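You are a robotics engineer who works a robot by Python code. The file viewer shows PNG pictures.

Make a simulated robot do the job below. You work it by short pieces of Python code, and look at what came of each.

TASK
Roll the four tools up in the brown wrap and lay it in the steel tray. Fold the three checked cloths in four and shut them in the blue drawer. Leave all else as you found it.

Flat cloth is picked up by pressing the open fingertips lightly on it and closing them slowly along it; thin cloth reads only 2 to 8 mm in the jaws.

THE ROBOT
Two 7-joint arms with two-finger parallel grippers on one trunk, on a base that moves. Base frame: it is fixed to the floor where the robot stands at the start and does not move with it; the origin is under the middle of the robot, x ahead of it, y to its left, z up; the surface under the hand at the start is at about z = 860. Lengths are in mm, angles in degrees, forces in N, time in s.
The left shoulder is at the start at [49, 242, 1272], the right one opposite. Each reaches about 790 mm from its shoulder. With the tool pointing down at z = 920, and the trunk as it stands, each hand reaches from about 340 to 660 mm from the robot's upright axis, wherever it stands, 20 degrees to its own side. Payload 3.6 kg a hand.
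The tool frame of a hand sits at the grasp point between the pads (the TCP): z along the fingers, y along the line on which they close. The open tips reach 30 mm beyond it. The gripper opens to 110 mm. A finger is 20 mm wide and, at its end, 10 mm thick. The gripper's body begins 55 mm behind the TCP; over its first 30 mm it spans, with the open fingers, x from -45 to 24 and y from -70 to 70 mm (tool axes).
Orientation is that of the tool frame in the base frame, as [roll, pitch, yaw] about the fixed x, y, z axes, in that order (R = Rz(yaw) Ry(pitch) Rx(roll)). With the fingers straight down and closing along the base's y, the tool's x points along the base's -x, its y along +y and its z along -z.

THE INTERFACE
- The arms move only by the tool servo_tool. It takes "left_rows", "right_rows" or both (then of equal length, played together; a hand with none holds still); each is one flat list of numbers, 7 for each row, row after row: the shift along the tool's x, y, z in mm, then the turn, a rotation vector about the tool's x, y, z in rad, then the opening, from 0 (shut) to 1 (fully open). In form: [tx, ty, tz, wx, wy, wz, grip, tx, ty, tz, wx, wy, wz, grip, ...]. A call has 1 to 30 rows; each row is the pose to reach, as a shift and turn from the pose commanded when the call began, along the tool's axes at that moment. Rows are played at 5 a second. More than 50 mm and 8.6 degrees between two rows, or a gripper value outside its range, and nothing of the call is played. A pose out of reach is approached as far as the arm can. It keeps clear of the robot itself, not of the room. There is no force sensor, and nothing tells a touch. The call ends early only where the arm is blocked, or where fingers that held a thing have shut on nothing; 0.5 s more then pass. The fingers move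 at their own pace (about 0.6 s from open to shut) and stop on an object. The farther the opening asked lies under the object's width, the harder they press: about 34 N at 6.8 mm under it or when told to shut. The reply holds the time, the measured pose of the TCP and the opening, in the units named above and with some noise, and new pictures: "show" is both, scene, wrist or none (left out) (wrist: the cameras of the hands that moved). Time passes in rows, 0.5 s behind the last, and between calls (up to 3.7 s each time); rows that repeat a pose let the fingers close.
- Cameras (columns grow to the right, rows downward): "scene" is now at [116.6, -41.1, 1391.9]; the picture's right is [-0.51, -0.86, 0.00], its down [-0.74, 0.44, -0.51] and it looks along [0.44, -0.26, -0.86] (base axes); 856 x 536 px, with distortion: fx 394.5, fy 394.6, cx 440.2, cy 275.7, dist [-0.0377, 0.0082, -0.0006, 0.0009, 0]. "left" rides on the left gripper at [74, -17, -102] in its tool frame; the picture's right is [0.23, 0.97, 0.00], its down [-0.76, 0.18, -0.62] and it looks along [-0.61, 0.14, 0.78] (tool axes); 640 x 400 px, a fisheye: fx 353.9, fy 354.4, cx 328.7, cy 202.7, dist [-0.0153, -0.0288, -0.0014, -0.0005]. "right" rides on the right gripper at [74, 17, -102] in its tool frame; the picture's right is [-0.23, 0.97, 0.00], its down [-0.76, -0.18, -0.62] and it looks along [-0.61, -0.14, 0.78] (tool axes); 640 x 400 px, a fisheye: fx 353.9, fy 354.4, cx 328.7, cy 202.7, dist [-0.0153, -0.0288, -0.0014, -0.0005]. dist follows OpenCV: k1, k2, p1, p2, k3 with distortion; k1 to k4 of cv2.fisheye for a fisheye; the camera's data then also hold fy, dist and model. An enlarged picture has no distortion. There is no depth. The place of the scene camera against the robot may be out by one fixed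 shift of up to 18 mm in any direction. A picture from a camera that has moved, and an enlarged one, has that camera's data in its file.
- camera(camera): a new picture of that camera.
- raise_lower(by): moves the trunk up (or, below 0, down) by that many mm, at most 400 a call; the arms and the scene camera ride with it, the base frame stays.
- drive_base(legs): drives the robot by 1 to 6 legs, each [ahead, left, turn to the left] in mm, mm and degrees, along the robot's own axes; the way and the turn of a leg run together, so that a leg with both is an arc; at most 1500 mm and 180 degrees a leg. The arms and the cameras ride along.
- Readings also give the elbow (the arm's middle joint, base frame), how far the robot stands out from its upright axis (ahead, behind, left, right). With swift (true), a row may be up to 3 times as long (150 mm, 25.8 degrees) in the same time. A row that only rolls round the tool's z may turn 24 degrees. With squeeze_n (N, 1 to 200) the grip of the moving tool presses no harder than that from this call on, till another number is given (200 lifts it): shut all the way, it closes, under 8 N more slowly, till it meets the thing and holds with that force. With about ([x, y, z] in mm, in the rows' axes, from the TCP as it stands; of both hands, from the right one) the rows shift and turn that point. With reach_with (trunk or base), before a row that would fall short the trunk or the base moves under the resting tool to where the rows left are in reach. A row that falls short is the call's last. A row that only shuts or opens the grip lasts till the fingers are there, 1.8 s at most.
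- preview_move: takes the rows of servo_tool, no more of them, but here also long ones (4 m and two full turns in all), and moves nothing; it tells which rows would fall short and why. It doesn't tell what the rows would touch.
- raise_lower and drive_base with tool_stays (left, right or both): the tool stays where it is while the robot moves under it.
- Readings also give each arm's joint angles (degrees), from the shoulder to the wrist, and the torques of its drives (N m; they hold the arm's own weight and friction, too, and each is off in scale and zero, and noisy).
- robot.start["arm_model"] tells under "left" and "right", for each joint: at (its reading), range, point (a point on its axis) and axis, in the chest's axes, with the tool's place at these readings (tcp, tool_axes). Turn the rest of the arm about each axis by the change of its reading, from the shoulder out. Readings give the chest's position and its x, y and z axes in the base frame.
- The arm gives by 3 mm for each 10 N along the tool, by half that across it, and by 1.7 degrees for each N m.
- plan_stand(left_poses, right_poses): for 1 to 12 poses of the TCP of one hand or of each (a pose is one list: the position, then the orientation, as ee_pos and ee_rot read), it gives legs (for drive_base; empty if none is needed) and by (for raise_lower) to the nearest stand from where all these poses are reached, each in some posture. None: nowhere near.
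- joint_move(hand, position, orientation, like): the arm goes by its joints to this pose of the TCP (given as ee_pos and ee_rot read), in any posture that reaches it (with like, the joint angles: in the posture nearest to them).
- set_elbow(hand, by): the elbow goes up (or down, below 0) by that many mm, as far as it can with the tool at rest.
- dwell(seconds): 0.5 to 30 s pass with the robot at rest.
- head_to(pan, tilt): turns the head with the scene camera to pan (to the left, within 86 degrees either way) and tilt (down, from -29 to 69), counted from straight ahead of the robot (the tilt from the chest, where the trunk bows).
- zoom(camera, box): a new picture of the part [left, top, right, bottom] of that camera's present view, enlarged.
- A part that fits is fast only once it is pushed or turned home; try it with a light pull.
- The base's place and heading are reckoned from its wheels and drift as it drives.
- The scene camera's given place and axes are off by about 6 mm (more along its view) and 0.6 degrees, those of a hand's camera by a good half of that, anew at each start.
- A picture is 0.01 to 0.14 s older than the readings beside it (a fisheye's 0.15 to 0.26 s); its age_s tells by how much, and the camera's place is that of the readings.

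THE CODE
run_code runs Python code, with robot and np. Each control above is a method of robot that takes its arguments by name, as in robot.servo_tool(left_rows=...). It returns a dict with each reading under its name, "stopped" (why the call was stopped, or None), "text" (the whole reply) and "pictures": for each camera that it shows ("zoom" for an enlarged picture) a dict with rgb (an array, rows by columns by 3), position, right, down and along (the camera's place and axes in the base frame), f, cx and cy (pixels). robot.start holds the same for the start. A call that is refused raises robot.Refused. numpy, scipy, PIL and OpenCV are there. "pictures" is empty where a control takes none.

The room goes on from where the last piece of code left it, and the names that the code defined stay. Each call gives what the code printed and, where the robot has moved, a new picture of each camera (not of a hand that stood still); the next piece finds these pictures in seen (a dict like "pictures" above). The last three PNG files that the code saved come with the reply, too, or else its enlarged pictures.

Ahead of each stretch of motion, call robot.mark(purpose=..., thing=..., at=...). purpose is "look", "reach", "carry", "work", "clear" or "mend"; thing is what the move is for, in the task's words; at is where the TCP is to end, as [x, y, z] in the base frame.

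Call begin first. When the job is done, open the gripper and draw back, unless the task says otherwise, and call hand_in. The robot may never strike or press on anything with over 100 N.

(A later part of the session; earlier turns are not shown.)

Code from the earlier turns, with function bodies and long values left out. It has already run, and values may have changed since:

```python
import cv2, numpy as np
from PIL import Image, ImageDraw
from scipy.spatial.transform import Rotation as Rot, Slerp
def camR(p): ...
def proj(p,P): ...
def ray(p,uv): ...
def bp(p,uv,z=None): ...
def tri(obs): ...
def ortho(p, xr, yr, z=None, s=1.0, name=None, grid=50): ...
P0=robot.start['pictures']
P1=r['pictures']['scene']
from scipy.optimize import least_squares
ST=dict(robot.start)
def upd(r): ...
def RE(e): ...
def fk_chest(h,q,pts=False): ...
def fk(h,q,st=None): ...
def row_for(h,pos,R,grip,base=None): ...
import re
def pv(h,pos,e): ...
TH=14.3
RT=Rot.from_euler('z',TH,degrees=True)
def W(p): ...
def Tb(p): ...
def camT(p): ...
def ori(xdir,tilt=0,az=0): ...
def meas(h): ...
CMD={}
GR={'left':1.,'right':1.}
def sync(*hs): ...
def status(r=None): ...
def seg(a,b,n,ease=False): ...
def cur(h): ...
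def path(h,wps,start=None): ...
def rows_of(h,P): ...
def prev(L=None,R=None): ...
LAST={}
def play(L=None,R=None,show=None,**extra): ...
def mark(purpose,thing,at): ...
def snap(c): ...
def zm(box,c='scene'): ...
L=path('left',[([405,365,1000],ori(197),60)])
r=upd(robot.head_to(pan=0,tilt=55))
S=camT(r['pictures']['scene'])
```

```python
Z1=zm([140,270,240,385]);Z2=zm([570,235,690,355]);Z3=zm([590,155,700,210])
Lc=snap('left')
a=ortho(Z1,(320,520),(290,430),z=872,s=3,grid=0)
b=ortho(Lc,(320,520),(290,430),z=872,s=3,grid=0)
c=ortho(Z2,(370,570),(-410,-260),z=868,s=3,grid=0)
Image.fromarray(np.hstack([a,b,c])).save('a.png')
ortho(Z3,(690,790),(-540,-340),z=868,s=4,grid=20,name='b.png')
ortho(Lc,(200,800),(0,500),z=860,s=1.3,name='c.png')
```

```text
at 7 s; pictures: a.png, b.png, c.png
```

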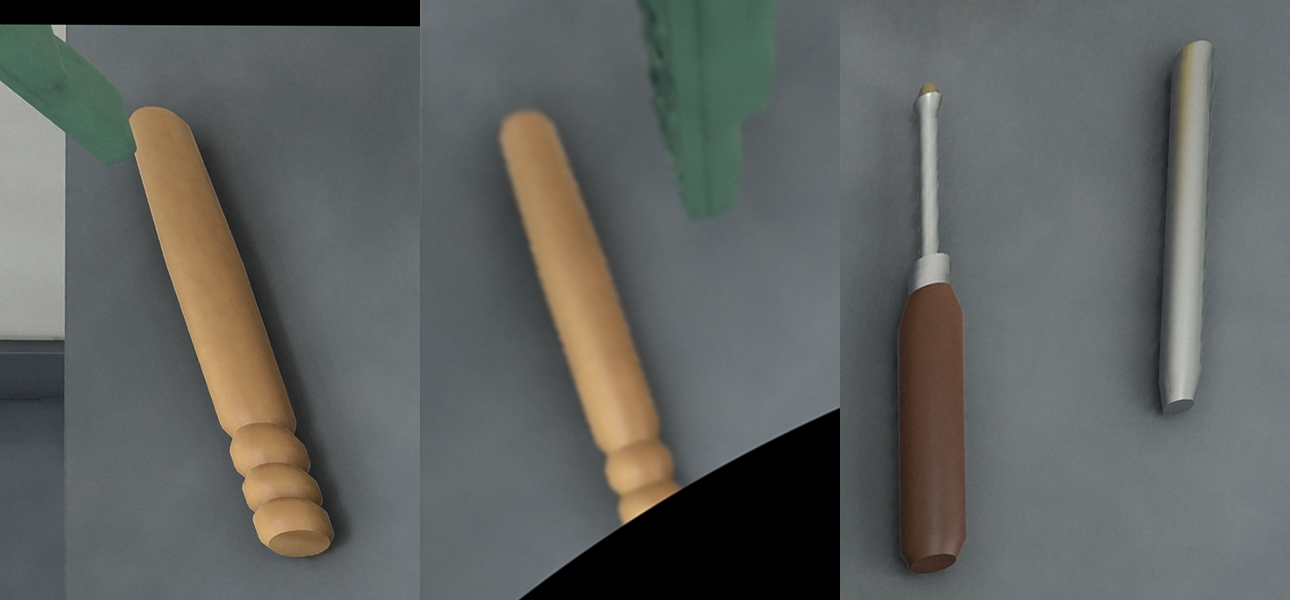

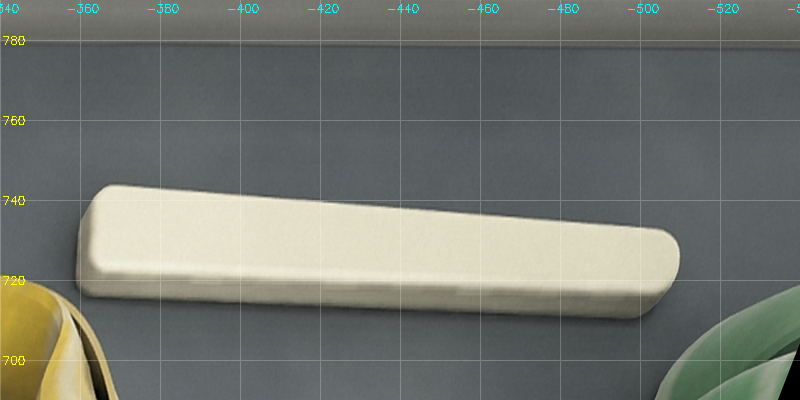

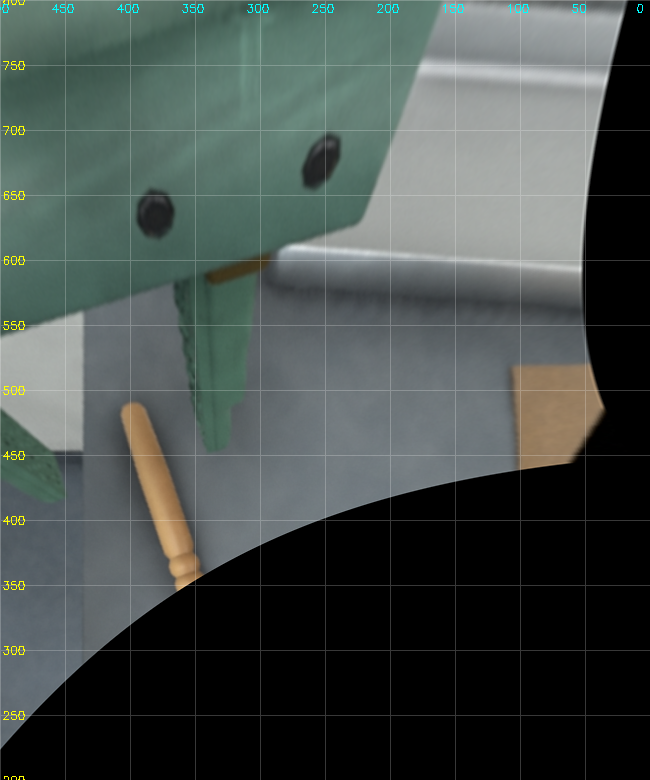

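```python
def fingerpts(h,st=None):
    st=st or ST
    p,R=Tb(st[h+'_ee_pos']),RT.inv()*RE(st[h+'_ee_rot']);w=st[h+'_grip_width']/2
    return [p+R.apply([[10,s*w,30],[10,s*(w+10),30],[-10,s*(w+10),30],[-10,s*w,30]]) for s in(1,-1)]
def overlay(p,polys,name=None,sc=1,crop=None,col=(255,0,0)):
    im=p['rgb'].copy();o=np.zeros(2)
    if crop: im=im[crop[1]:crop[3],crop[0]:crop[2]];o=np.array(crop[:2])
    im=cv2.resize(im,None,fx=sc,fy=sc,interpolation=cv2.INTER_CUBIC)
    for P in polys:
        uv=(proj(p,P)-o+.5)*sc-.5
        if np.abs(uv).max()>2e4: continue
        if len(uv)==1: cv2.circle(im,tuple(uv[0].round().astype(int)),3,col,1)
        else: cv2.polylines(im,[uv.round().astype(np.int32)],True,col,1)
    if name: Image.fromarray(im).save(name)
    return im
Za=zm([80,230,220,320]);Zb=zm([695,320,855,420]);Rc=snap('right')
Image.fromarray(np.hstack([overlay(Za,fingerpts('left')),overlay(Zb,fingerpts('right'))])).save('a.png')
overlay(Lc,fingerpts('left'),'b.png',3,[160,60,500,260])
overlay(Rc,fingerpts('right'),'c.png',3,[140,60,560,260])
print([proj(Za,f) for f in fingerpts('left')],[proj(Zb,f) for f in fingerpts('right')])
ST1=dict(ST)
```

```text
[array([[231.7, 438.9],
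       [181.4, 450.6],
       [197. , 376.5],
       [246.2, 365.2]]), array([[526.5, 369.9],
       [574.5, 358.6],
       [581.5, 288.4],
       [534.5, 299.1]])] [array([[121.9, 421.9],
       [ 78. , 421.8],
       [ 43.8, 335.7],
       [ 86.6, 335.9]]), array([[604.3, 424. ],
       [648.1, 424.1],
       [599.6, 338.1],
       [556.9, 337.9]])]
at 7 s; pictures: a.png, b.png, c.png
```

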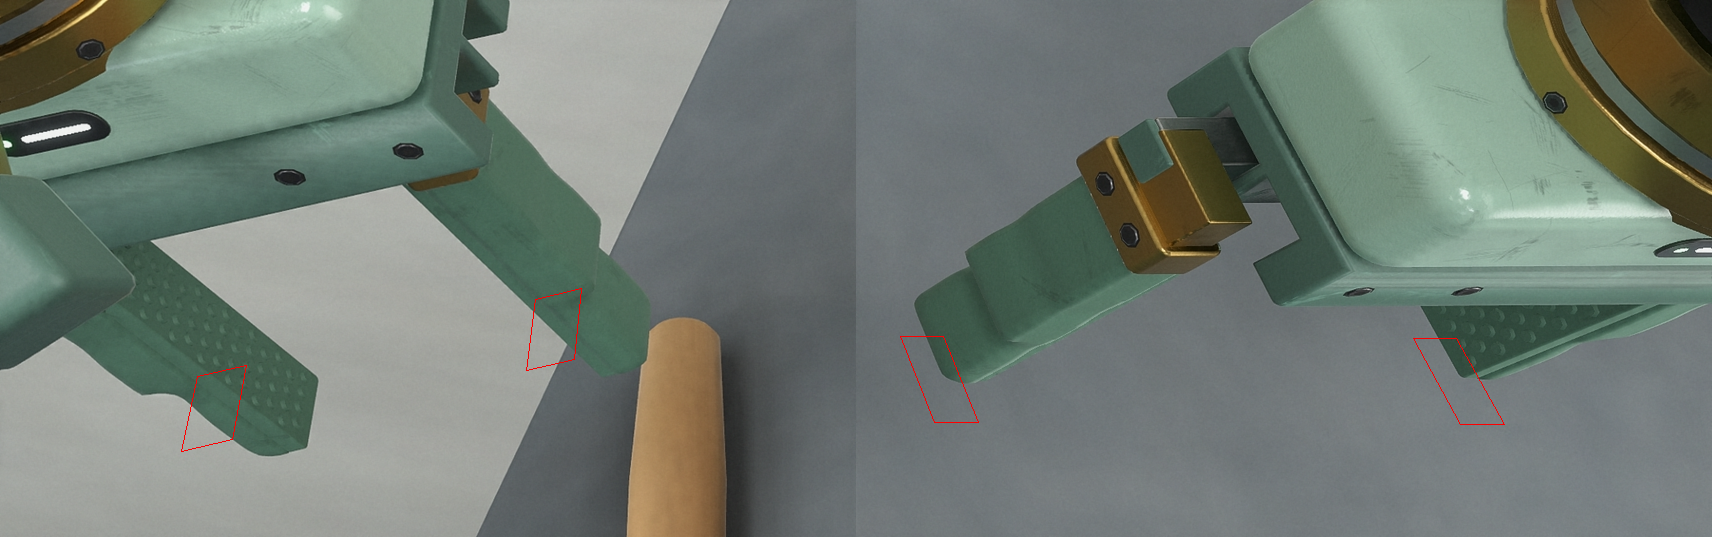

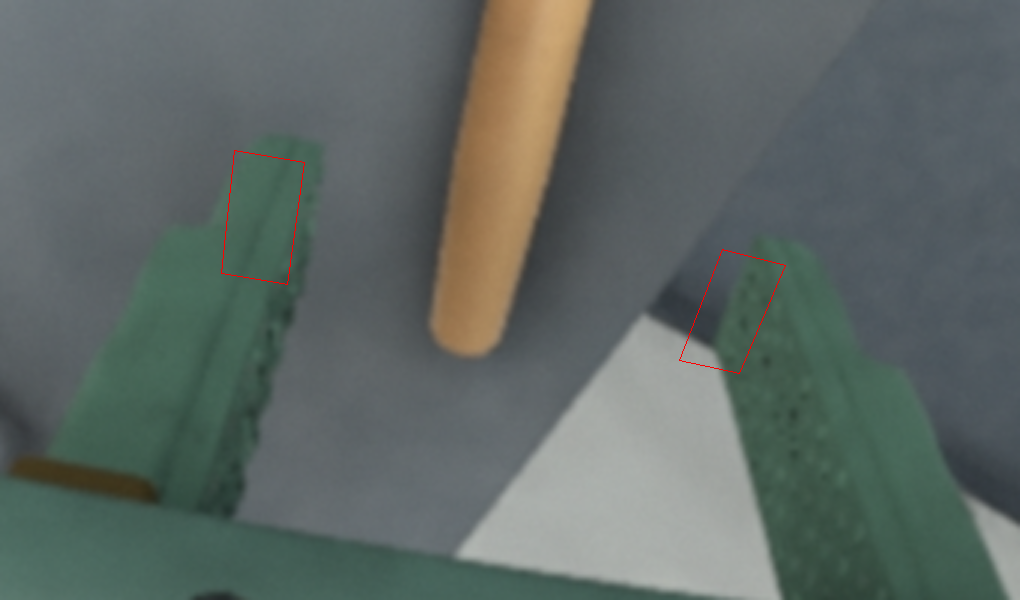

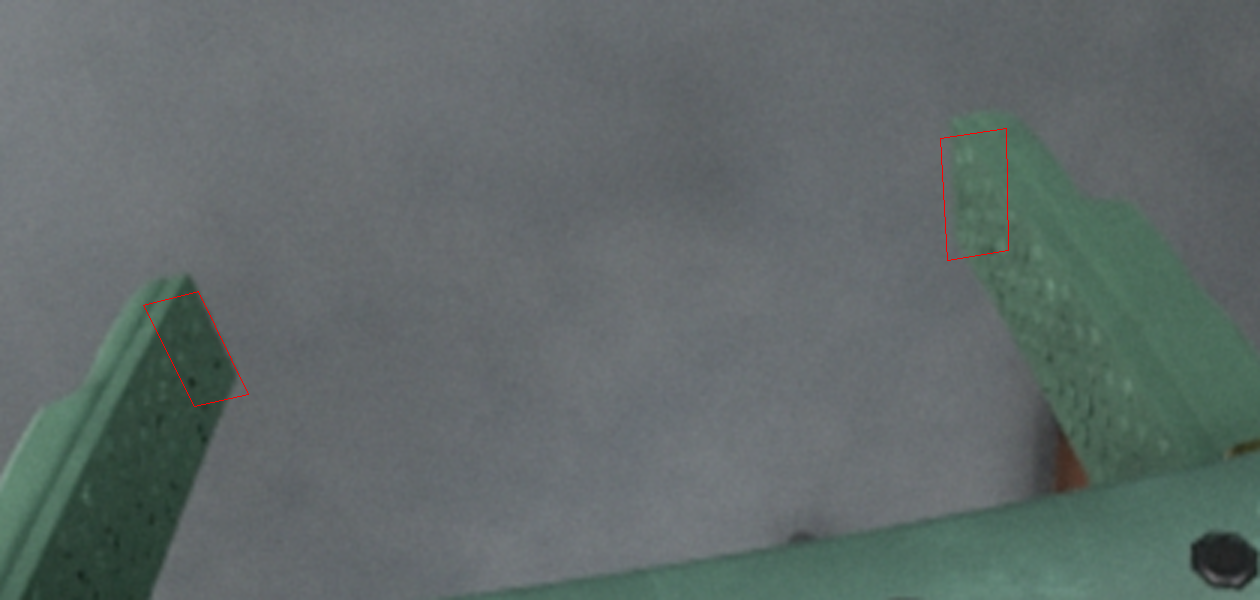

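```python
def cp(p,c,r=20,sc=6):
    x,y=c;im=cv2.copyMakeBorder(p['rgb'],r,r,r,r,0)[y:y+2*r,x:x+2*r]
    im=cv2.resize(im,None,fx=sc,fy=sc,interpolation=cv2.INTER_CUBIC);cv2.drawMarker(im,(r*sc+sc//2,r*sc+sc//2),(255,0,0),0,12,1);return im
P0T={k:camT(v) for k,v in P0.items()};P1T=camT(P1)
items=[(P1T,(360,483)),(S,(336,462)),(P0T['left'],(580,22)),(P0T['scene'],(421,393)),(S,(533,465)),(P0T['scene'],(154,358)),(P1T,(402,292)),(S,(367,270)),(Lc,(30,78)),(Lc,(316,172)),(P0T['scene'],(591,291)),(P0T['right'],(255,33)),(P0T['scene'],(635,242)),(P0T['right'],(137,110)),(S,(785,527))]
ims=[cp(*i) for i in items]
Image.fromarray(np.vstack([np.hstack(ims[i:i+5]) for i in(0,5,10)])).save('a.png')
```

```text
at 7 s; pictures: a.png
```

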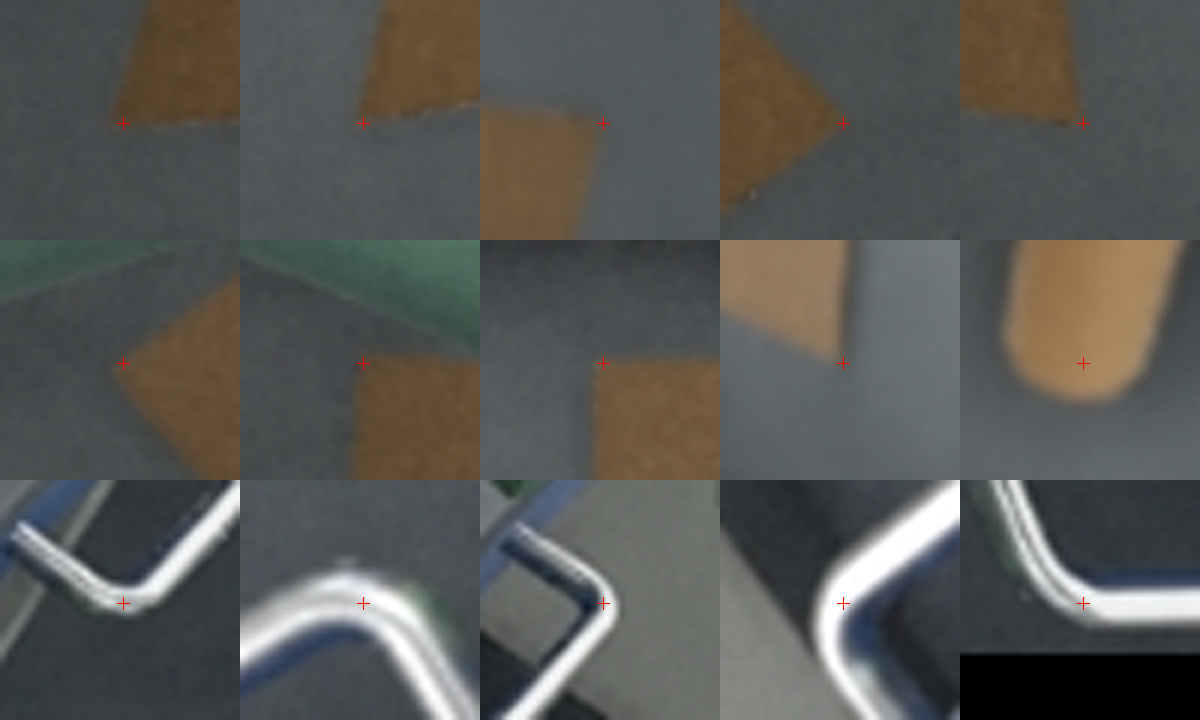

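```python
CAL={'scene':np.zeros(6),'left':np.zeros(6),'right':np.zeros(6)}
def fix(p,c,cal=None,hd=None):
    "corrected camera (table frame). hd: robot heading in the table frame"
    x=(cal or CAL)[c];q=dict(p);M=camR(p)
    if hd is None: hd=p.get('hd',ST['robot x, y, heading'][2]-TH)
    q['position']=np.array(p['position'])+(Rot.from_euler('z',hd,degrees=True).apply(x[:3]) if c=='scene' else M.T@x[:3])
    M=Rot.from_rotvec(np.radians(x[3:])).as_matrix()@M
    q['right'],q['down'],q['along']=M;q['raw']=p;q['cam']=c
    return q
for p in list(P0T.values())+[P1T]: p['hd']=-14.2
for p in (S,Lc,Rc,Za,Zb,Z1,Z2,Z3): p['hd']=0.
def tipf(h,st,s,x):
    p,R=Tb(st[h+'_ee_pos']),RT.inv()*RE(st[h+'_ee_rot']);w=st[h+'_grip_width']/2
    return lambda g: p+R.apply([x,s*(w+g),30])
def un(uv,o,sc): return (np.array(uv)+.5)/sc-.5+o
# (camera, picture, point function, pixel, sigma mm, arm-offset key)
TIPS=[('scene',Za,tipf('left',ST1,1,10),(308,447),1,'a'),('scene',Za,tipf('left',ST1,1,-10),(318,378),1,'a'),('scene',Za,tipf('left',ST1,-1,10),(603,375),1.5,'a'),
('scene',Zb,tipf('right',ST1,-1,10),(607,376),1,'b'),('scene',Zb,tipf('right',ST1,1,10),(119,381),1.5,'b'),
('left',Lc,tipf('left',ST1,-1,10),un((322,147),[160,60],3),.5,None),('left',Lc,tipf('left',ST1,1,10),un((755,240),[160,60],3),.5,None),('left',Lc,tipf('left',ST1,1,-10),un((715,348),[160,60],3),.5,None),
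('right',Rc,tipf('right',ST1,-1,10),un((188,275),[140,60],3),.5,None),('right',Rc,tipf('right',ST1,-1,-10),un((237,375),[140,60],3),.5,None),('right',Rc,tipf('right',ST1,1,10),un((950,120),[140,60],3),.5,None),('right',Rc,tipf('right',ST1,1,-10),un((952,240),[140,60],3),.5,None)]
slend=proj(Z1,[[520-118/3,430-162/3,872]])[0]
FEAT=[(2,[('scene',P1T,(358.5,483.5),None),('scene',S,(335.3,462),None),('left',P0T['left'],(580,20.5),'c')]),
(2,[('scene',P0T['scene'],(421.5,392.5),None),('scene',S,(532.7,465.2),None)]),
(2,[('scene',P0T['scene'],(152.5,359),None),('scene',P1T,(402,290.7),None),('scene',S,(365.7,269.8),None),('left',Lc,(29.5,78),'a')]),
(12,[('scene',Z1,slend,None),('left',Lc,(315,172),'a')]),
(None,[('scene',P0T['scene'],(591,290),None),('right',P0T['right'],(253,32),'b'),('scene',S,(782,526.5),None)]),
(None,[('scene',P0T['scene'],(635.5,242),None),('right',P0T['right'],(134.5,111),'b')])]
ZOBS=[(860,5)]
def calib():
    keys=sorted({t[5] for t in TIPS if t[5]}|{o[3] for f in FEAT for o in f[1] if o[3]})
    X0=[tri([(o[1],o[2]) for o in f[1]])[0] for f in FEAT]
    def unp(x):
        cal={'scene':x[0:6],'left':x[6:12],'right':x[12:18]};n=20+3*len(keys)
        return cal,x[18],x[19],{k:x[20+3*i:23+3*i] for i,k in enumerate(keys)},x[n:].reshape(-1,3)
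    def res(x):
        cal,g,zt,off,X=unp(x);r=list(x[0:3]/10)+list(x[3:6]/.45)+list(x[6:9]/2.2)+list(x[9:12]/.3)+list(x[12:15]/2.2)+list(x[15:18]/.3)+[g/1.]+[(zt-z)/s for z,s in ZOBS]
        for k in keys: r+=list(off[k]/2)
        for c,p,f,uv,s,k in TIPS:
            q=fix(p,c,cal);r+=list(np.cross(f(g)+(off[k] if k else 0)-q['position'],ray(q,uv)[0])/s)
        for (hz,obs),Xi in zip(FEAT,X):
            if hz is not None: r.append((Xi[2]-zt-hz)/1.)
            for c,p,uv,k in obs:
                q=fix(p,c,cal);r+=list(np.cross(Xi-q['position']-(off[k] if k else 0),ray(q,uv)[0])/1.5)
        return np.array(r)
    x0=np.r_[np.zeros(19),860,np.zeros(3*len(keys)),np.ravel(X0)]
    s=least_squares(res,x0);cal,g,zt,off,X=unp(s.x)
    sd=np.sqrt(np.diag(np.linalg.inv(s.jac.T@s.jac)))
    print('cost',s.cost,'n',len(s.fun),'max',np.abs(s.fun).max());print({k:np.round(v,2).tolist() for k,v in cal.items()},'g',g,'zt',zt,'+-',sd[19],off);print(X)
    return cal,zt
cal,zt=calib();CAL.update(cal)
```

```text
cost 23.937632072371354 n 117 max 1.8810315054117552
{'scene': [-6.15, 10.94, 9.1, 0.23, -0.41, -0.23], 'left': [-3.48, 1.39, 0.92, 0.12, 0.18, -0.12], 'right': [-0.26, 1.86, 0.72, 0.32, -0.23, 0.15]} g 1.2335125726846665 zt 858.6531474450227 +- 2.6271211051157675 {'a': array([-1.1, -2. , -3. ]), 'b': array([ 2. , -2.5,  2.7]), 'c': array([0.3, 0.2, 0.2])}
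[[ 215.3  117.8  860.6]
 [ 208.9 -135.7  860.7]
 [ 517.7  106.2  860.8]
 [ 480.2  389.7  870.4]
 [ 136.4 -484.   785.9]
 [ 133.6 -608.9  813.2]]
at 7 s; pictures: none, as the robot has not moved
```

```python
ZT=858.7
def snap(c): 
    p=camT(robot.camera(camera=c)['pictures'][c]);p['hd']=ST['robot x, y, heading'][2]-TH;return fix(p,c)
def zm(box,c='scene'):
    p=camT(robot.zoom(camera=c,box=[int(b) for b in box])['pictures']['zoom']);p['hd']=ST['robot x, y, heading'][2]-TH;return fix(p,c)
def re_(p,c,uvz,z): return bp(fix(p,c),proj(p,uvz),z)
print('awl',re_(Z2,'scene',[[570-563/3,-260-(932-840)/3,868],[570-290/3,-260-(932-840)/3,868],[570-90/3,-260-(929-840)/3,868]],ZT+10))
print('punch',re_(Z2,'scene',[[570-407/3,-260-(1178-840)/3,868],[570-47/3,-260-(1195-840)/3,868]],ZT+6.5))
print('slicker',re_(Z1,'scene',[[520-543/3,430-300/3,872],[520-118/3,430-162/3,872]],ZT+11.5))
print('slicker L',re_(Lc,'left',[[520-462/3,430-(640-420)/3,872],[520-125/3,430-(528-420)/3,872]],ZT+11.5))
print('folder',re_(Z3,'scene',[[732.5,-362,868],[725,-510,868]],ZT+8))
ortho(fix(S,'scene'),(150,850),(-700,550),s=1,name='o0.png')
```

```text
awl [[ 375.9 -287.7  868.7]
 [ 468.1 -288.2  868.7]
 [ 535.6 -287.5  868.7]]
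punch [[ 430.2 -373.8  865.2]
 [ 552.4 -380.1  865.2]]
slicker [[336.8 343.3 870.2]
 [480.6 388.5 870.2]]
slicker L [[370.1 354.7 870.2]
 [483.7 392.  870.2]]
folder [[ 732.  -363.3  866.7]
 [ 723.9 -514.3  866.7]]
at 7 s; pictures: o0.png
```

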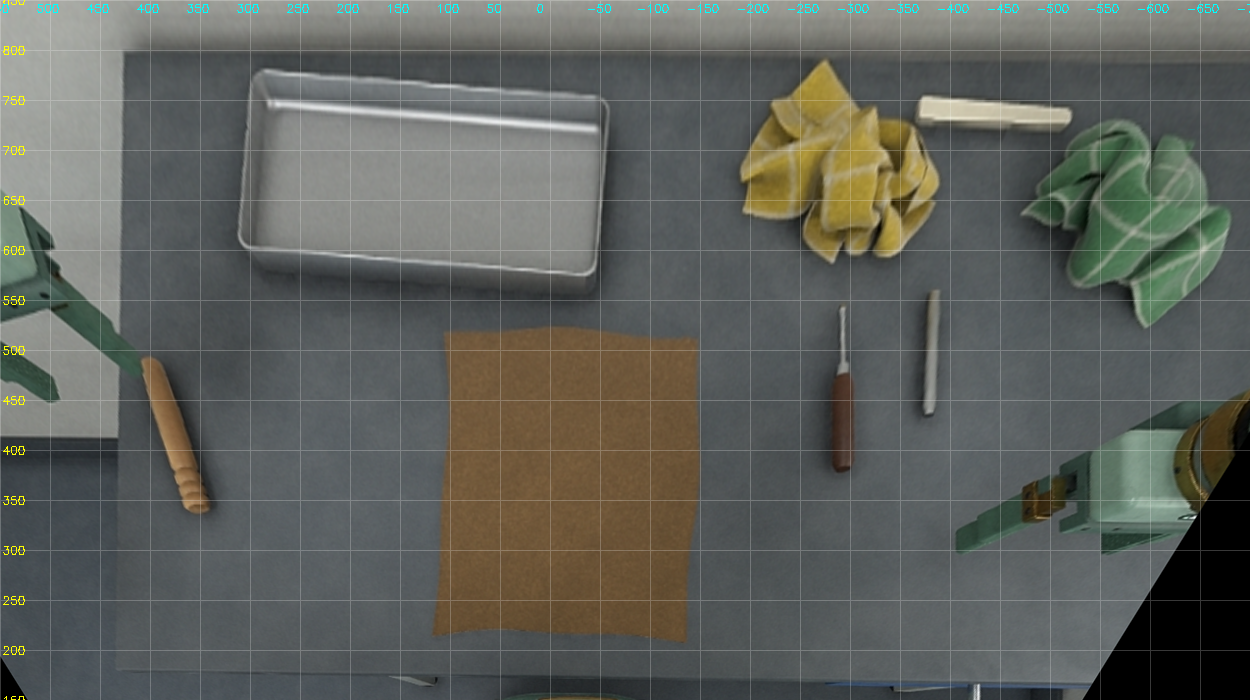

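```python
mark('reach','the steel punch and the wooden slicker (tools)',[491,-377,925])
R=path('right',[([470,-379,965],ori(177),45),([491,-377,928],None,40,25)])
L=path('left',[([402,364.5,935],ori(197.5),50,-len(R))])
if prev(L,R): play(L,R)
status()
Rc=snap('right');Lc=snap('left')
a=ortho(Rc,(400,580),(-440,-310),z=ZT+6.5,s=4,grid=20,name='a.png')
b=ortho(Lc,(330,510),(300,430),z=ZT+11.5,s=4,grid=20,name='b.png')
```

```text
preview(7 rows): every row is in reach
NOTE ["left joints allow a turn about the tool's z of: [250.0, -90.0]", "right joints allow a turn about the tool's z of: [100.0, -240.0]"]
left tcp [402.  364.5 934.7] d [-0.   0.  -0.3] x [-0.95, -0.3, 0.0] z [-0.0, -0.0, -1.0] grip 50.0 
   q [50.5, 69.4, -63.3, 104.9, 100.7, -94.9, 80.1] tq [7.91, 8.59, 6.42, 1.62, -0.21, -0.1, 0.24] elb [ 153.9  498.6 1188. ]
right tcp [ 491.1 -376.4  928.3] d [0.1 0.6 0.3] x [-1.0, 0.05, -0.0] z [0.0, -0.0, -1.0] grip 40.0 
   q [43.5, 41.8, -36.7, 84.3, 94.2, -121.0, 66.6] tq [13.7, 6.84, 5.99, 2.98, 0.09, -0.08, 0.06] elb [ 215.5 -462.3 1096.9]
base [ -1.  -22.6] 0.0 chest [  26.3  -24.7 1273.8] bow 4.7 t 9.1 out [550.0, 290.0, 600.0, 520.0] stopped None
at 9 s; pictures: scene, right, left, a.png, b.png
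```

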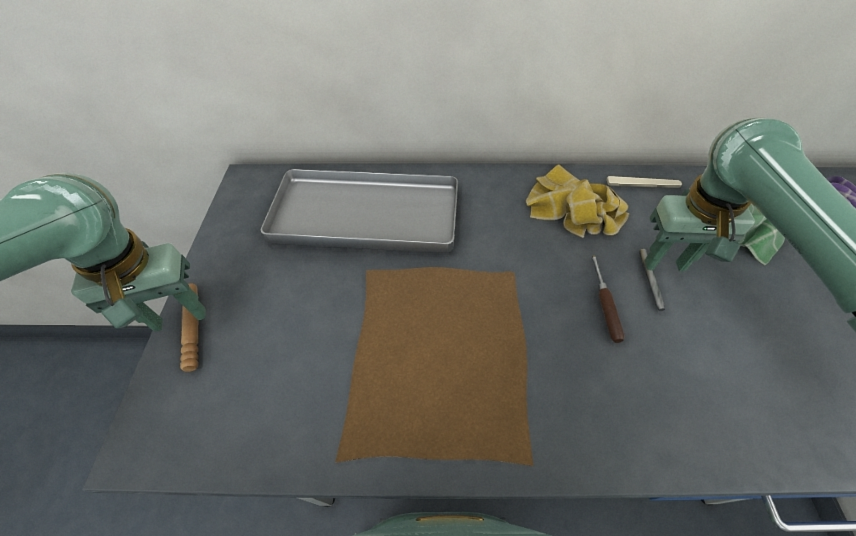

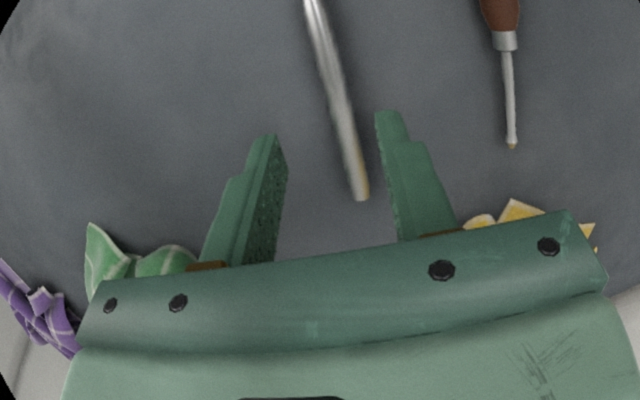

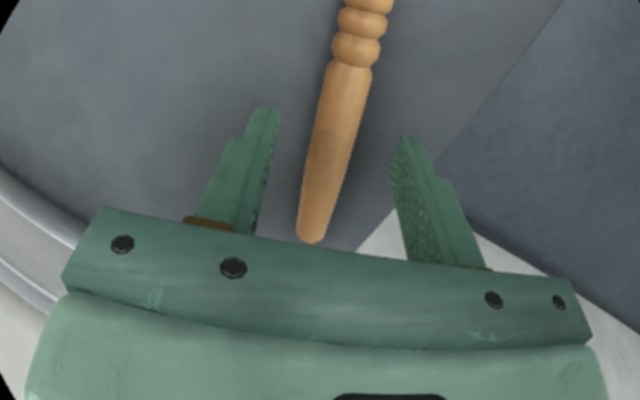

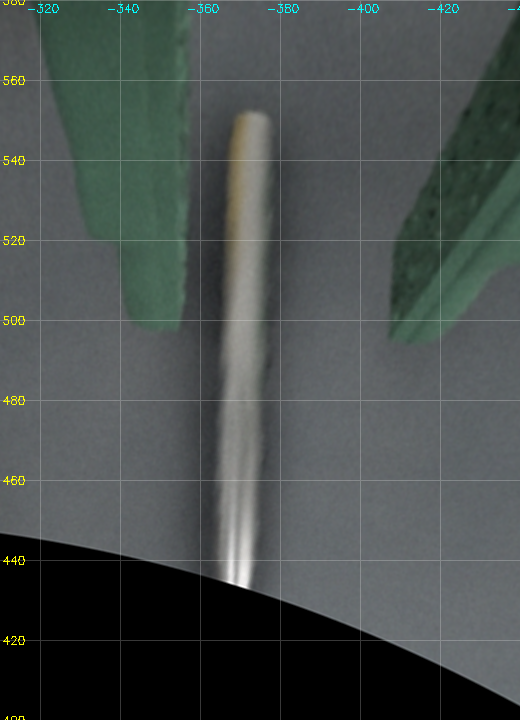

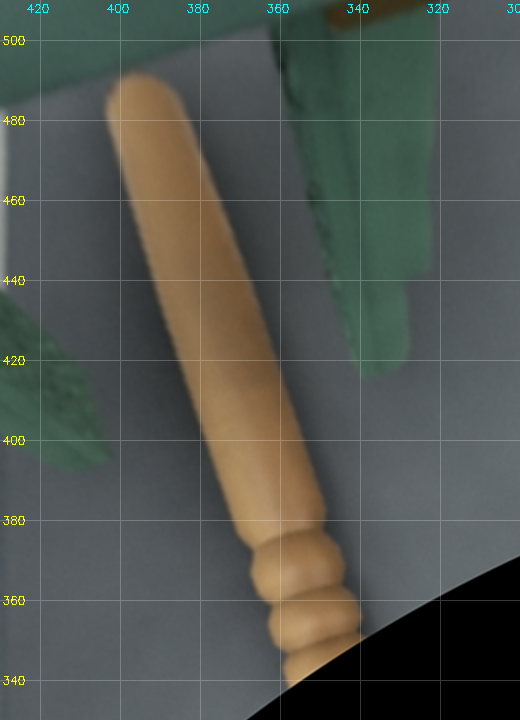

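```python
mark('reach','the steel punch and the wooden slicker (tools)',[491,-371,891])
R=path('right',[([491,-371,903],None,34,-1),([491,-371,891],None,34,-2)])
L=path('left',[([402,367.5,907],None,46,-1),([402,367.5,893.5],None,46,-2)])
play(L,R);status()
play(path('left',[(None,None,0)]),path('right',[(None,None,0)]),squeeze_n=22);status()
```

```text
NOTE ["left joints allow a turn about the tool's z of: [240.0, -90.0]", "right joints allow a turn about the tool's z of: [110.0, -230.0]"]
left tcp [401.5 368.  893.8] d [-0.5  0.5  0.3] x [-0.95, -0.3, 0.0] z [0.0, -0.0, -1.0] grip 46.0 
   q [46.3, 67.0, -64.0, 100.5, 94.9, -88.4, 76.0] tq [8.16, 8.87, 6.12, 1.73, -0.33, -0.13, 0.25] elb [ 154.7  493.1 1171.9]
right tcp [ 491.3 -370.7  891.2] d [0.3 0.3 0.2] x [-1.0, 0.05, -0.0] z [-0.0, -0.0, -1.0] grip 34.0 
   q [41.0, 39.0, -36.9, 80.3, 87.6, -114.7, 61.6] tq [13.48, 6.58, 6.05, 3.38, 0.05, -0.09, 0.04] elb [ 212.4 -450.4 1082. ]
base [ -1.  -22.6] 0.0 chest [  26.2  -24.7 1273.8] bow 4.6 t 10.3 out [560.0, 290.0, 590.0, 500.0] stopped None
NOTE ["left joints allow a turn about the tool's z of: [240.0, -90.0]", "right joints allow a turn about the tool's z of: [110.0, -230.0]"]
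left tcp [401.7 368.3 893.8] d [-0.3  0.8  0.3] x [-0.95, -0.3, 0.0] z [-0.0, -0.0, -1.0] grip 21.0 
   q [46.3, 66.9, -64.0, 100.4, 95.0, -88.6, 75.9] tq [9.05, 9.2, 6.56, 2.04, -0.22, -0.19, 0.21] elb [ 155.5  493.  1171.8]
right tcp [ 491.2 -370.7  891.1] d [0.2 0.3 0.1] x [-1.0, 0.05, -0.0] z [-0.0, -0.0, -1.0] grip 11.5 
   q [41.1, 39.0, -37.0, 80.2, 87.6, -114.7, 61.5] tq [13.45, 5.99, 5.55, 2.81, 0.11, -0.06, 0.13] elb [ 212.4 -450.4 1082. ]
base [ -1.  -22.6] 0.0 chest [  25.9  -24.7 1273.8] bow 4.6 t 11.5 out [560.0, 290.0, 590.0, 500.0] stopped None
at 12 s; pictures: scene, right, left
```

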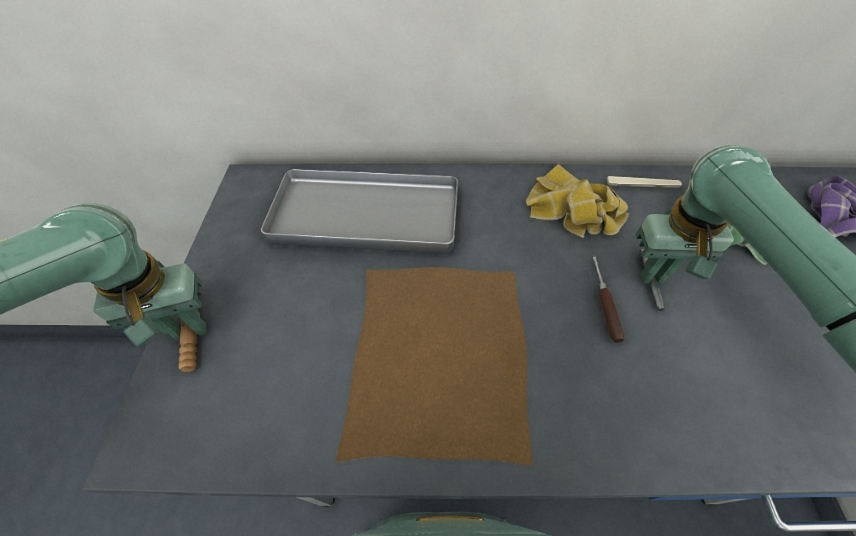

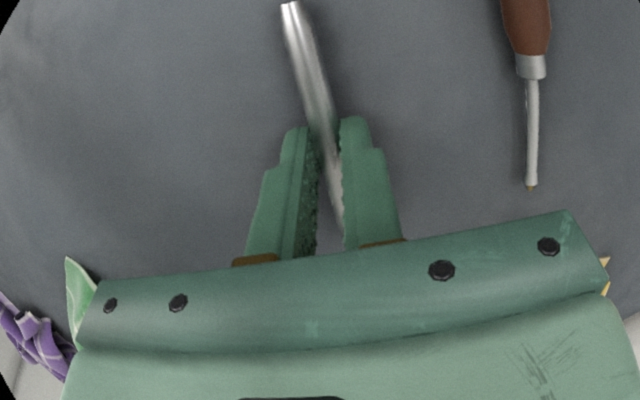

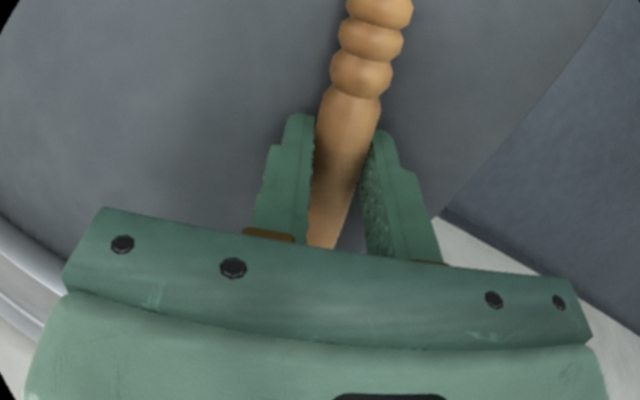

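```python
import builtins
def play(L=None,R=None,show=None,**extra):
    n=max(len(L or[]),len(R or[]));PP={}
    for h,P in(('left',L),('right',R)):
        if P: PP[h]=P+[P[-1]]*(n-len(P))
    k=int(np.ceil(n/30));cuts=np.linspace(0,n,k+1).round().astype(int)
    for i0,i1 in zip(cuts[:-1],cuts[1:]):
        kw={h+'_rows':rows_of(h,P[i0:i1]) for h,P in PP.items()}
        if show and i1==n: kw['show']=show
        r=upd(robot.servo_tool(**kw,**extra));LAST['r']=r
        for h,P in PP.items(): CMD[h]=(P[i1-1][0].copy(),P[i1-1][1]);GR[h]=P[i1-1][2]
        extra_txt=[l for l in r['text'].split('\n') if not re.match(r'(clock|left_|right_|trunk travel|robot x|stands out|chest|head pan|left joints allow|right joints allow)',l)]
        if extra_txt: print('NOTE',extra_txt)
        if r['stopped']:
            print('STOPPED',r['stopped']);status();raise RuntimeError('stopped')
    return r
def curve(h,pts,Rend=None,g=None,n=None,step=42,start=None,rot=(0,1),gs=(0,1),deg=7.8,last=0.5):
    "smooth path through corner points (rounded), orientation and opening blended on the way; slows at the end"
    a=start or cur(h);Q=np.array([a[0]]+[np.array(p,float) for p in pts])
    for _ in range(3):
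        N=[Q[0]]
        for i in range(len(Q)-1):
            d=Q[i+1]-Q[i];l=np.linalg.norm(d)+1e-9;f=min(.25,25/l)
            if i>0: N.append(Q[i]+d*f)
            if i<len(Q)-2: N.append(Q[i+1]-d*f)
        N.append(Q[-1]);Q=np.array(N)
    s=np.r_[0,np.cumsum(np.linalg.norm(np.diff(Q,axis=0),axis=1))];Ltot=s[-1]
    Rend=a[1] if Rend is None else Rend;rv=(a[1].inv()*Rend).as_rotvec();ang=np.degrees(np.linalg.norm(rv))
    roll=ang>1 and abs(rv[2])/np.linalg.norm(rv)>0.9995
    if roll and deg==7.8: deg=8.3
    g1=a[2] if g is None else g/110
    ss=np.linspace(0,1,400);cl=lambda t,r:np.clip((t-r[0])/(r[1]-r[0]),0,1)
    cost=np.maximum(np.diff(ss)*Ltot/step,np.diff(cl(ss,rot))*ang/deg)
    mid=(ss[1:]+ss[:-1])/2*Ltot
    cost=np.maximum(cost,np.diff(ss)*Ltot/(step*(last+(1-last)*np.clip(np.minimum((Ltot-mid)/50,mid/25+.3),0,1))))
    C=np.r_[0,np.cumsum(cost)];n=max(n or 0,int(np.ceil(C[-1]-1e-6)),1);out=[]
    for i in range(1,n+1):
        t=np.interp(C[-1]*i/n,C,ss)
        out.append((np.array([np.interp(t*Ltot,s,Q[:,k]) for k in range(3)]),a[1]*Rot.from_rotvec(rv*cl(t,rot)),a[2]+(g1-a[2])*cl(t,gs)))
    return out
mark('carry','the steel punch (tool) onto the brown wrap',[348,-12,893])
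R=curve('right',[[489,-368,945],[348,-12,945],[348,-12,893]],ori(268.3),rot=(.08,.88))
L=curve('left',[[400,366,950],[368,215,950]],ori(88.3),rot=(.15,1),n=len(R))
if prev(L,R): play(L,R)
status()
```

```text
preview(14 rows): every row is in reach
left tcp [366.9 215.1 950.4] d [-1.1  0.1  0.4] x [0.03, 1.0, -0.0] z [0.0, -0.0, -1.0] grip 21.0 
   q [52.6, 54.9, -66.5, 121.2, 100.3, -111.3, 5.7] tq [8.56, 6.08, 5.81, 2.25, -0.3, -0.12, 0.11] elb [ 204.8  455.5 1147.1]
right tcp [348.8 -11.5 894.4] d [0.8 0.5 1.4] x [-0.03, -1.0, -0.01] z [0.0, 0.01, -1.0] grip 11.5 
   q [41.9, 6.5, -66.5, 97.8, 86.8, -132.8, 32.4] tq [9.71, -2.02, 4.04, 3.16, 0.13, 0.06, 0.06] elb [ 243.3 -276.7 1031.1]
base [ -0.9 -22.6] 0.0 chest [  25.8  -24.8 1274. ] bow 4.6 t 14.8 out [420.0, 290.0, 550.0, 310.0] stopped None
at 15 s; pictures: scene, right, left
```

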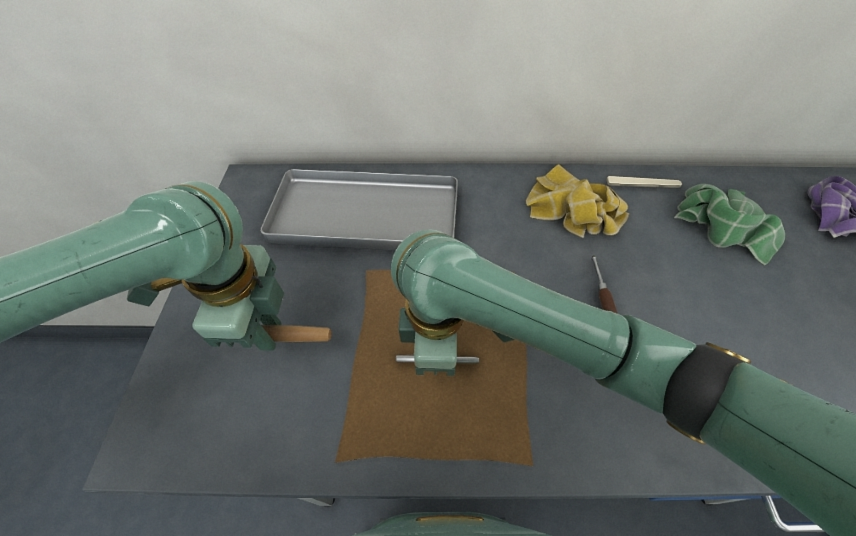

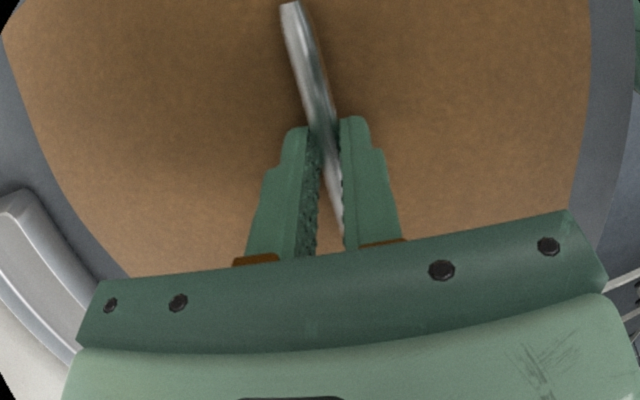

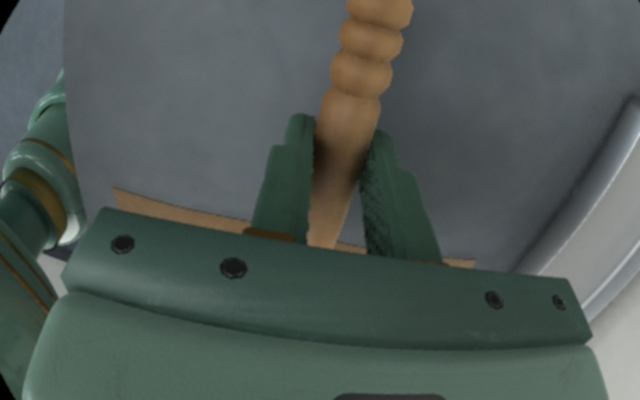

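```python
Lc=snap('left')
def pview(p,target,fov=60,size=700,name=None):
    z=np.array(target,float)-p['position'];z/=np.linalg.norm(z);x=np.cross(z,[0,0,1]);x/=np.linalg.norm(x);y=np.cross(z,x)
    f=size/2/np.tan(np.radians(fov/2));u,v=np.meshgrid(np.arange(size)-size/2,np.arange(size)-size/2)
    P=p['position']+100*(z+u.ravel()[:,None]/f*x+v.ravel()[:,None]/f*y)
    uv=proj(p,P).astype(np.float32).reshape(size,size,2)
    q=dict(position=p['position'],right=x,down=y,along=z,f=f,cx=size/2,cy=size/2,rgb=cv2.remap(p['rgb'],uv[...,0],uv[...,1],cv2.INTER_CUBIC))
    if name: Image.fromarray(q['rgb']).save(name)
    return q
q=pview(Lc,[120,0,850],70)
grid=[np.array([[u,-25,z] for z in(500,1300)]) for u in(0,50,100,150)]+[np.array([[u,-25,z] for u in(-100,200)]) for z in(700,800,860,900,1000,1100)]
overlay(q,grid,'a.png')
```

```text
at 15 s; pictures: a.png
```

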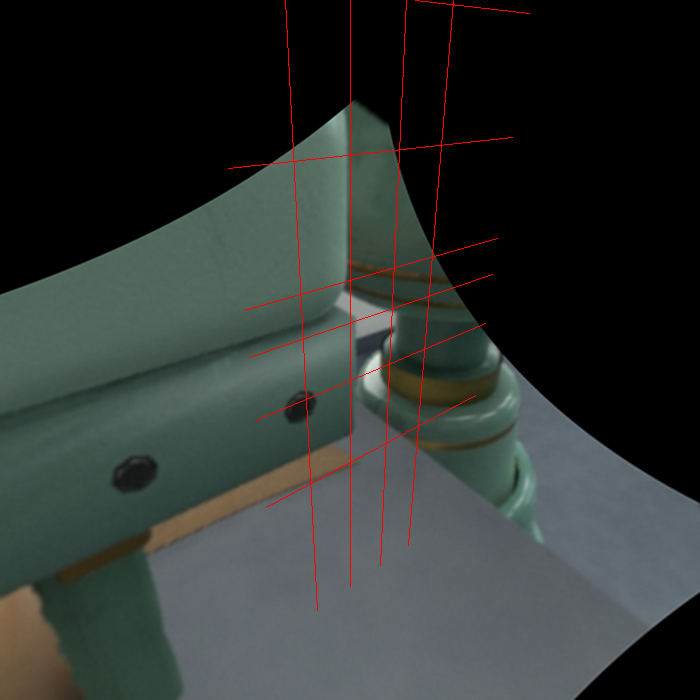

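```python
print('awl by hand camera',bp(Rc,[[505,40],[512,146]],ZT+10))
mark('clear','the steel punch (tool)',[348,-12,930])
R=path('right',[(None,None,19,-1)])
play(R=R)
mark('reach','the awl (tool)',[432,-283,930])
R=curve('right',[[348,-12,950],[425,-270,950],[432,-283,930]],ori(180),g=44,rot=(.1,.95),gs=(.15,.6))
if prev(R=R): play(R=R)
status()
Rc=snap('right')
ortho(Rc,(360,560),(-350,-220),z=ZT+10,s=3.5,grid=20,name='a.png')
Z=zm([370,300,520,400]);ortho(Z,(290,410),(-120,100),z=ZT+8,s=4,grid=20,name='b.png')
```

```text
awl by hand camera [[ 470.6 -281.   868.7]
 [ 534.  -279.5  868.7]]
preview(13 rows): every row is in reach
left tcp [367.2 215.8 950.6] d [-0.8  0.8  0.6] x [0.03, 1.0, -0.0] z [0.0, -0.0, -1.0] grip 21.0 
   q [52.8, 55.1, -66.4, 121.4, 100.6, -111.4, 5.9] tq [9.17, 4.89, 5.67, 2.39, -0.27, -0.12, 0.23] elb [ 205.2  456.7 1146.1]
right tcp [ 431.7 -283.6  930.2] d [-0.3 -0.6  0.2] x [-1.0, 0.0, 0.01] z [-0.01, 0.0, -1.0] grip 44.5 
   q [44.1, 44.1, -49.9, 104.0, 98.7, -120.8, 86.2] tq [11.58, 4.24, 6.48, 2.0, 0.04, 0.0, -0.01] elb [ 210.7 -468.5 1097.8]
base [ -1.  -22.6] 0.0 chest [  26.4  -25.  1272.8] bow 4.7 t 18.4 out [490.0, 290.0, 550.0, 520.0] stopped None
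at 18 s; pictures: scene, right, a.png, b.png
```

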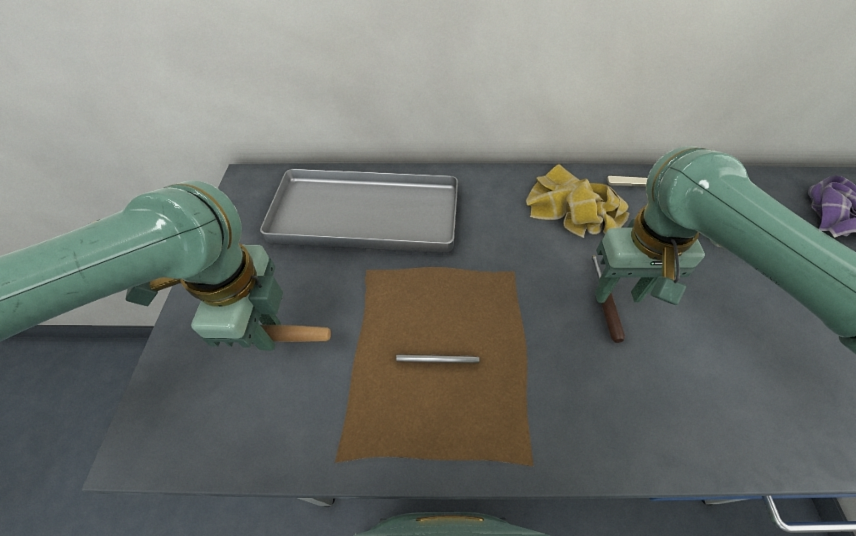

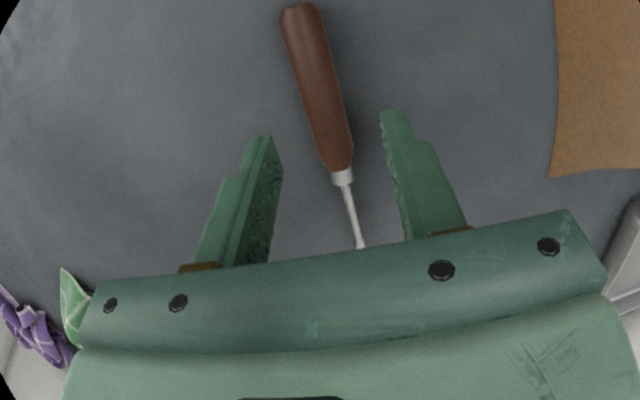

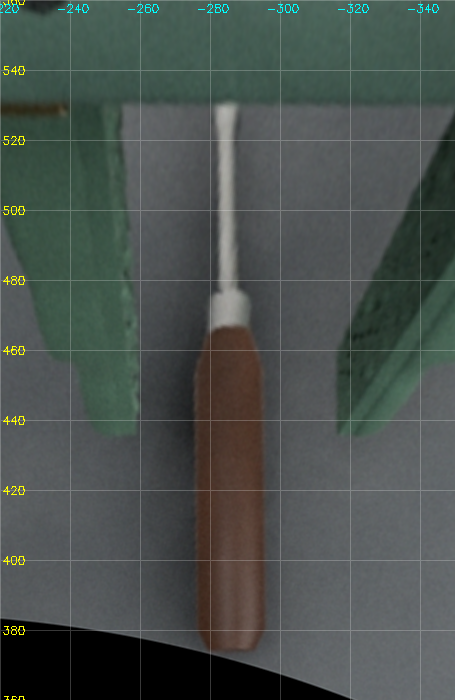

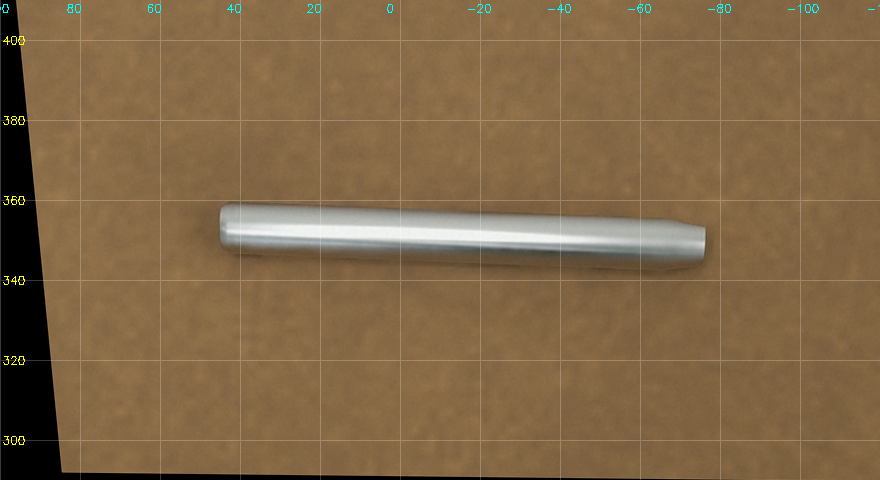

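```python
mark('carry','the wooden slicker (tool) onto the brown wrap; the right hand takes the awl',[381,-6,915])
L=curve('left',[[381,-6,948],[381,-6,915]])
R=path('right',[([432,-285,903],None,40,-2),([432,-285,893],None,38,-2)])
R+=[R[-1]]*max(0,len(L)-len(R)-3)+[(R[-1][0],R[-1][1],0.)]*4
if prev(L,R): play(L,R)
status()
Lc=snap('left')
ortho(Lc,(310,430),(-110,90),z=ZT+8,s=4,grid=20,name='b.png')
```

```text
preview(8 rows): every row is in reach
left tcp [379.8  -5.4 915.4] d [-1.2  0.6  0.4] x [0.03, 1.0, -0.0] z [-0.0, -0.0, -1.0] grip 21.0 
   q [57.8, 15.7, -77.7, 99.5, 95.1, -118.1, 26.4] tq [11.2, 0.04, 5.35, 3.45, -0.23, -0.11, 0.19] elb [ 297.6  273.1 1092.1]
right tcp [ 432.1 -285.2  892.9] d [ 0.1 -0.2 -0.1] x [-1.0, 0.0, -0.0] z [0.0, 0.0, -1.0] grip 19.0 
   q [40.0, 42.2, -49.4, 100.0, 91.0, -114.8, 80.1] tq [11.11, 5.61, 6.01, 2.73, 0.02, 0.0, 0.07] elb [ 201.4 -460.9 1082. ]
base [ -1.  -22.6] 0.0 chest [  26.4  -25.1 1273.2] bow 4.7 t 20.5 out [490.0, 290.0, 360.0, 520.0] stopped None
at 20 s; pictures: scene, right, left, b.png
```

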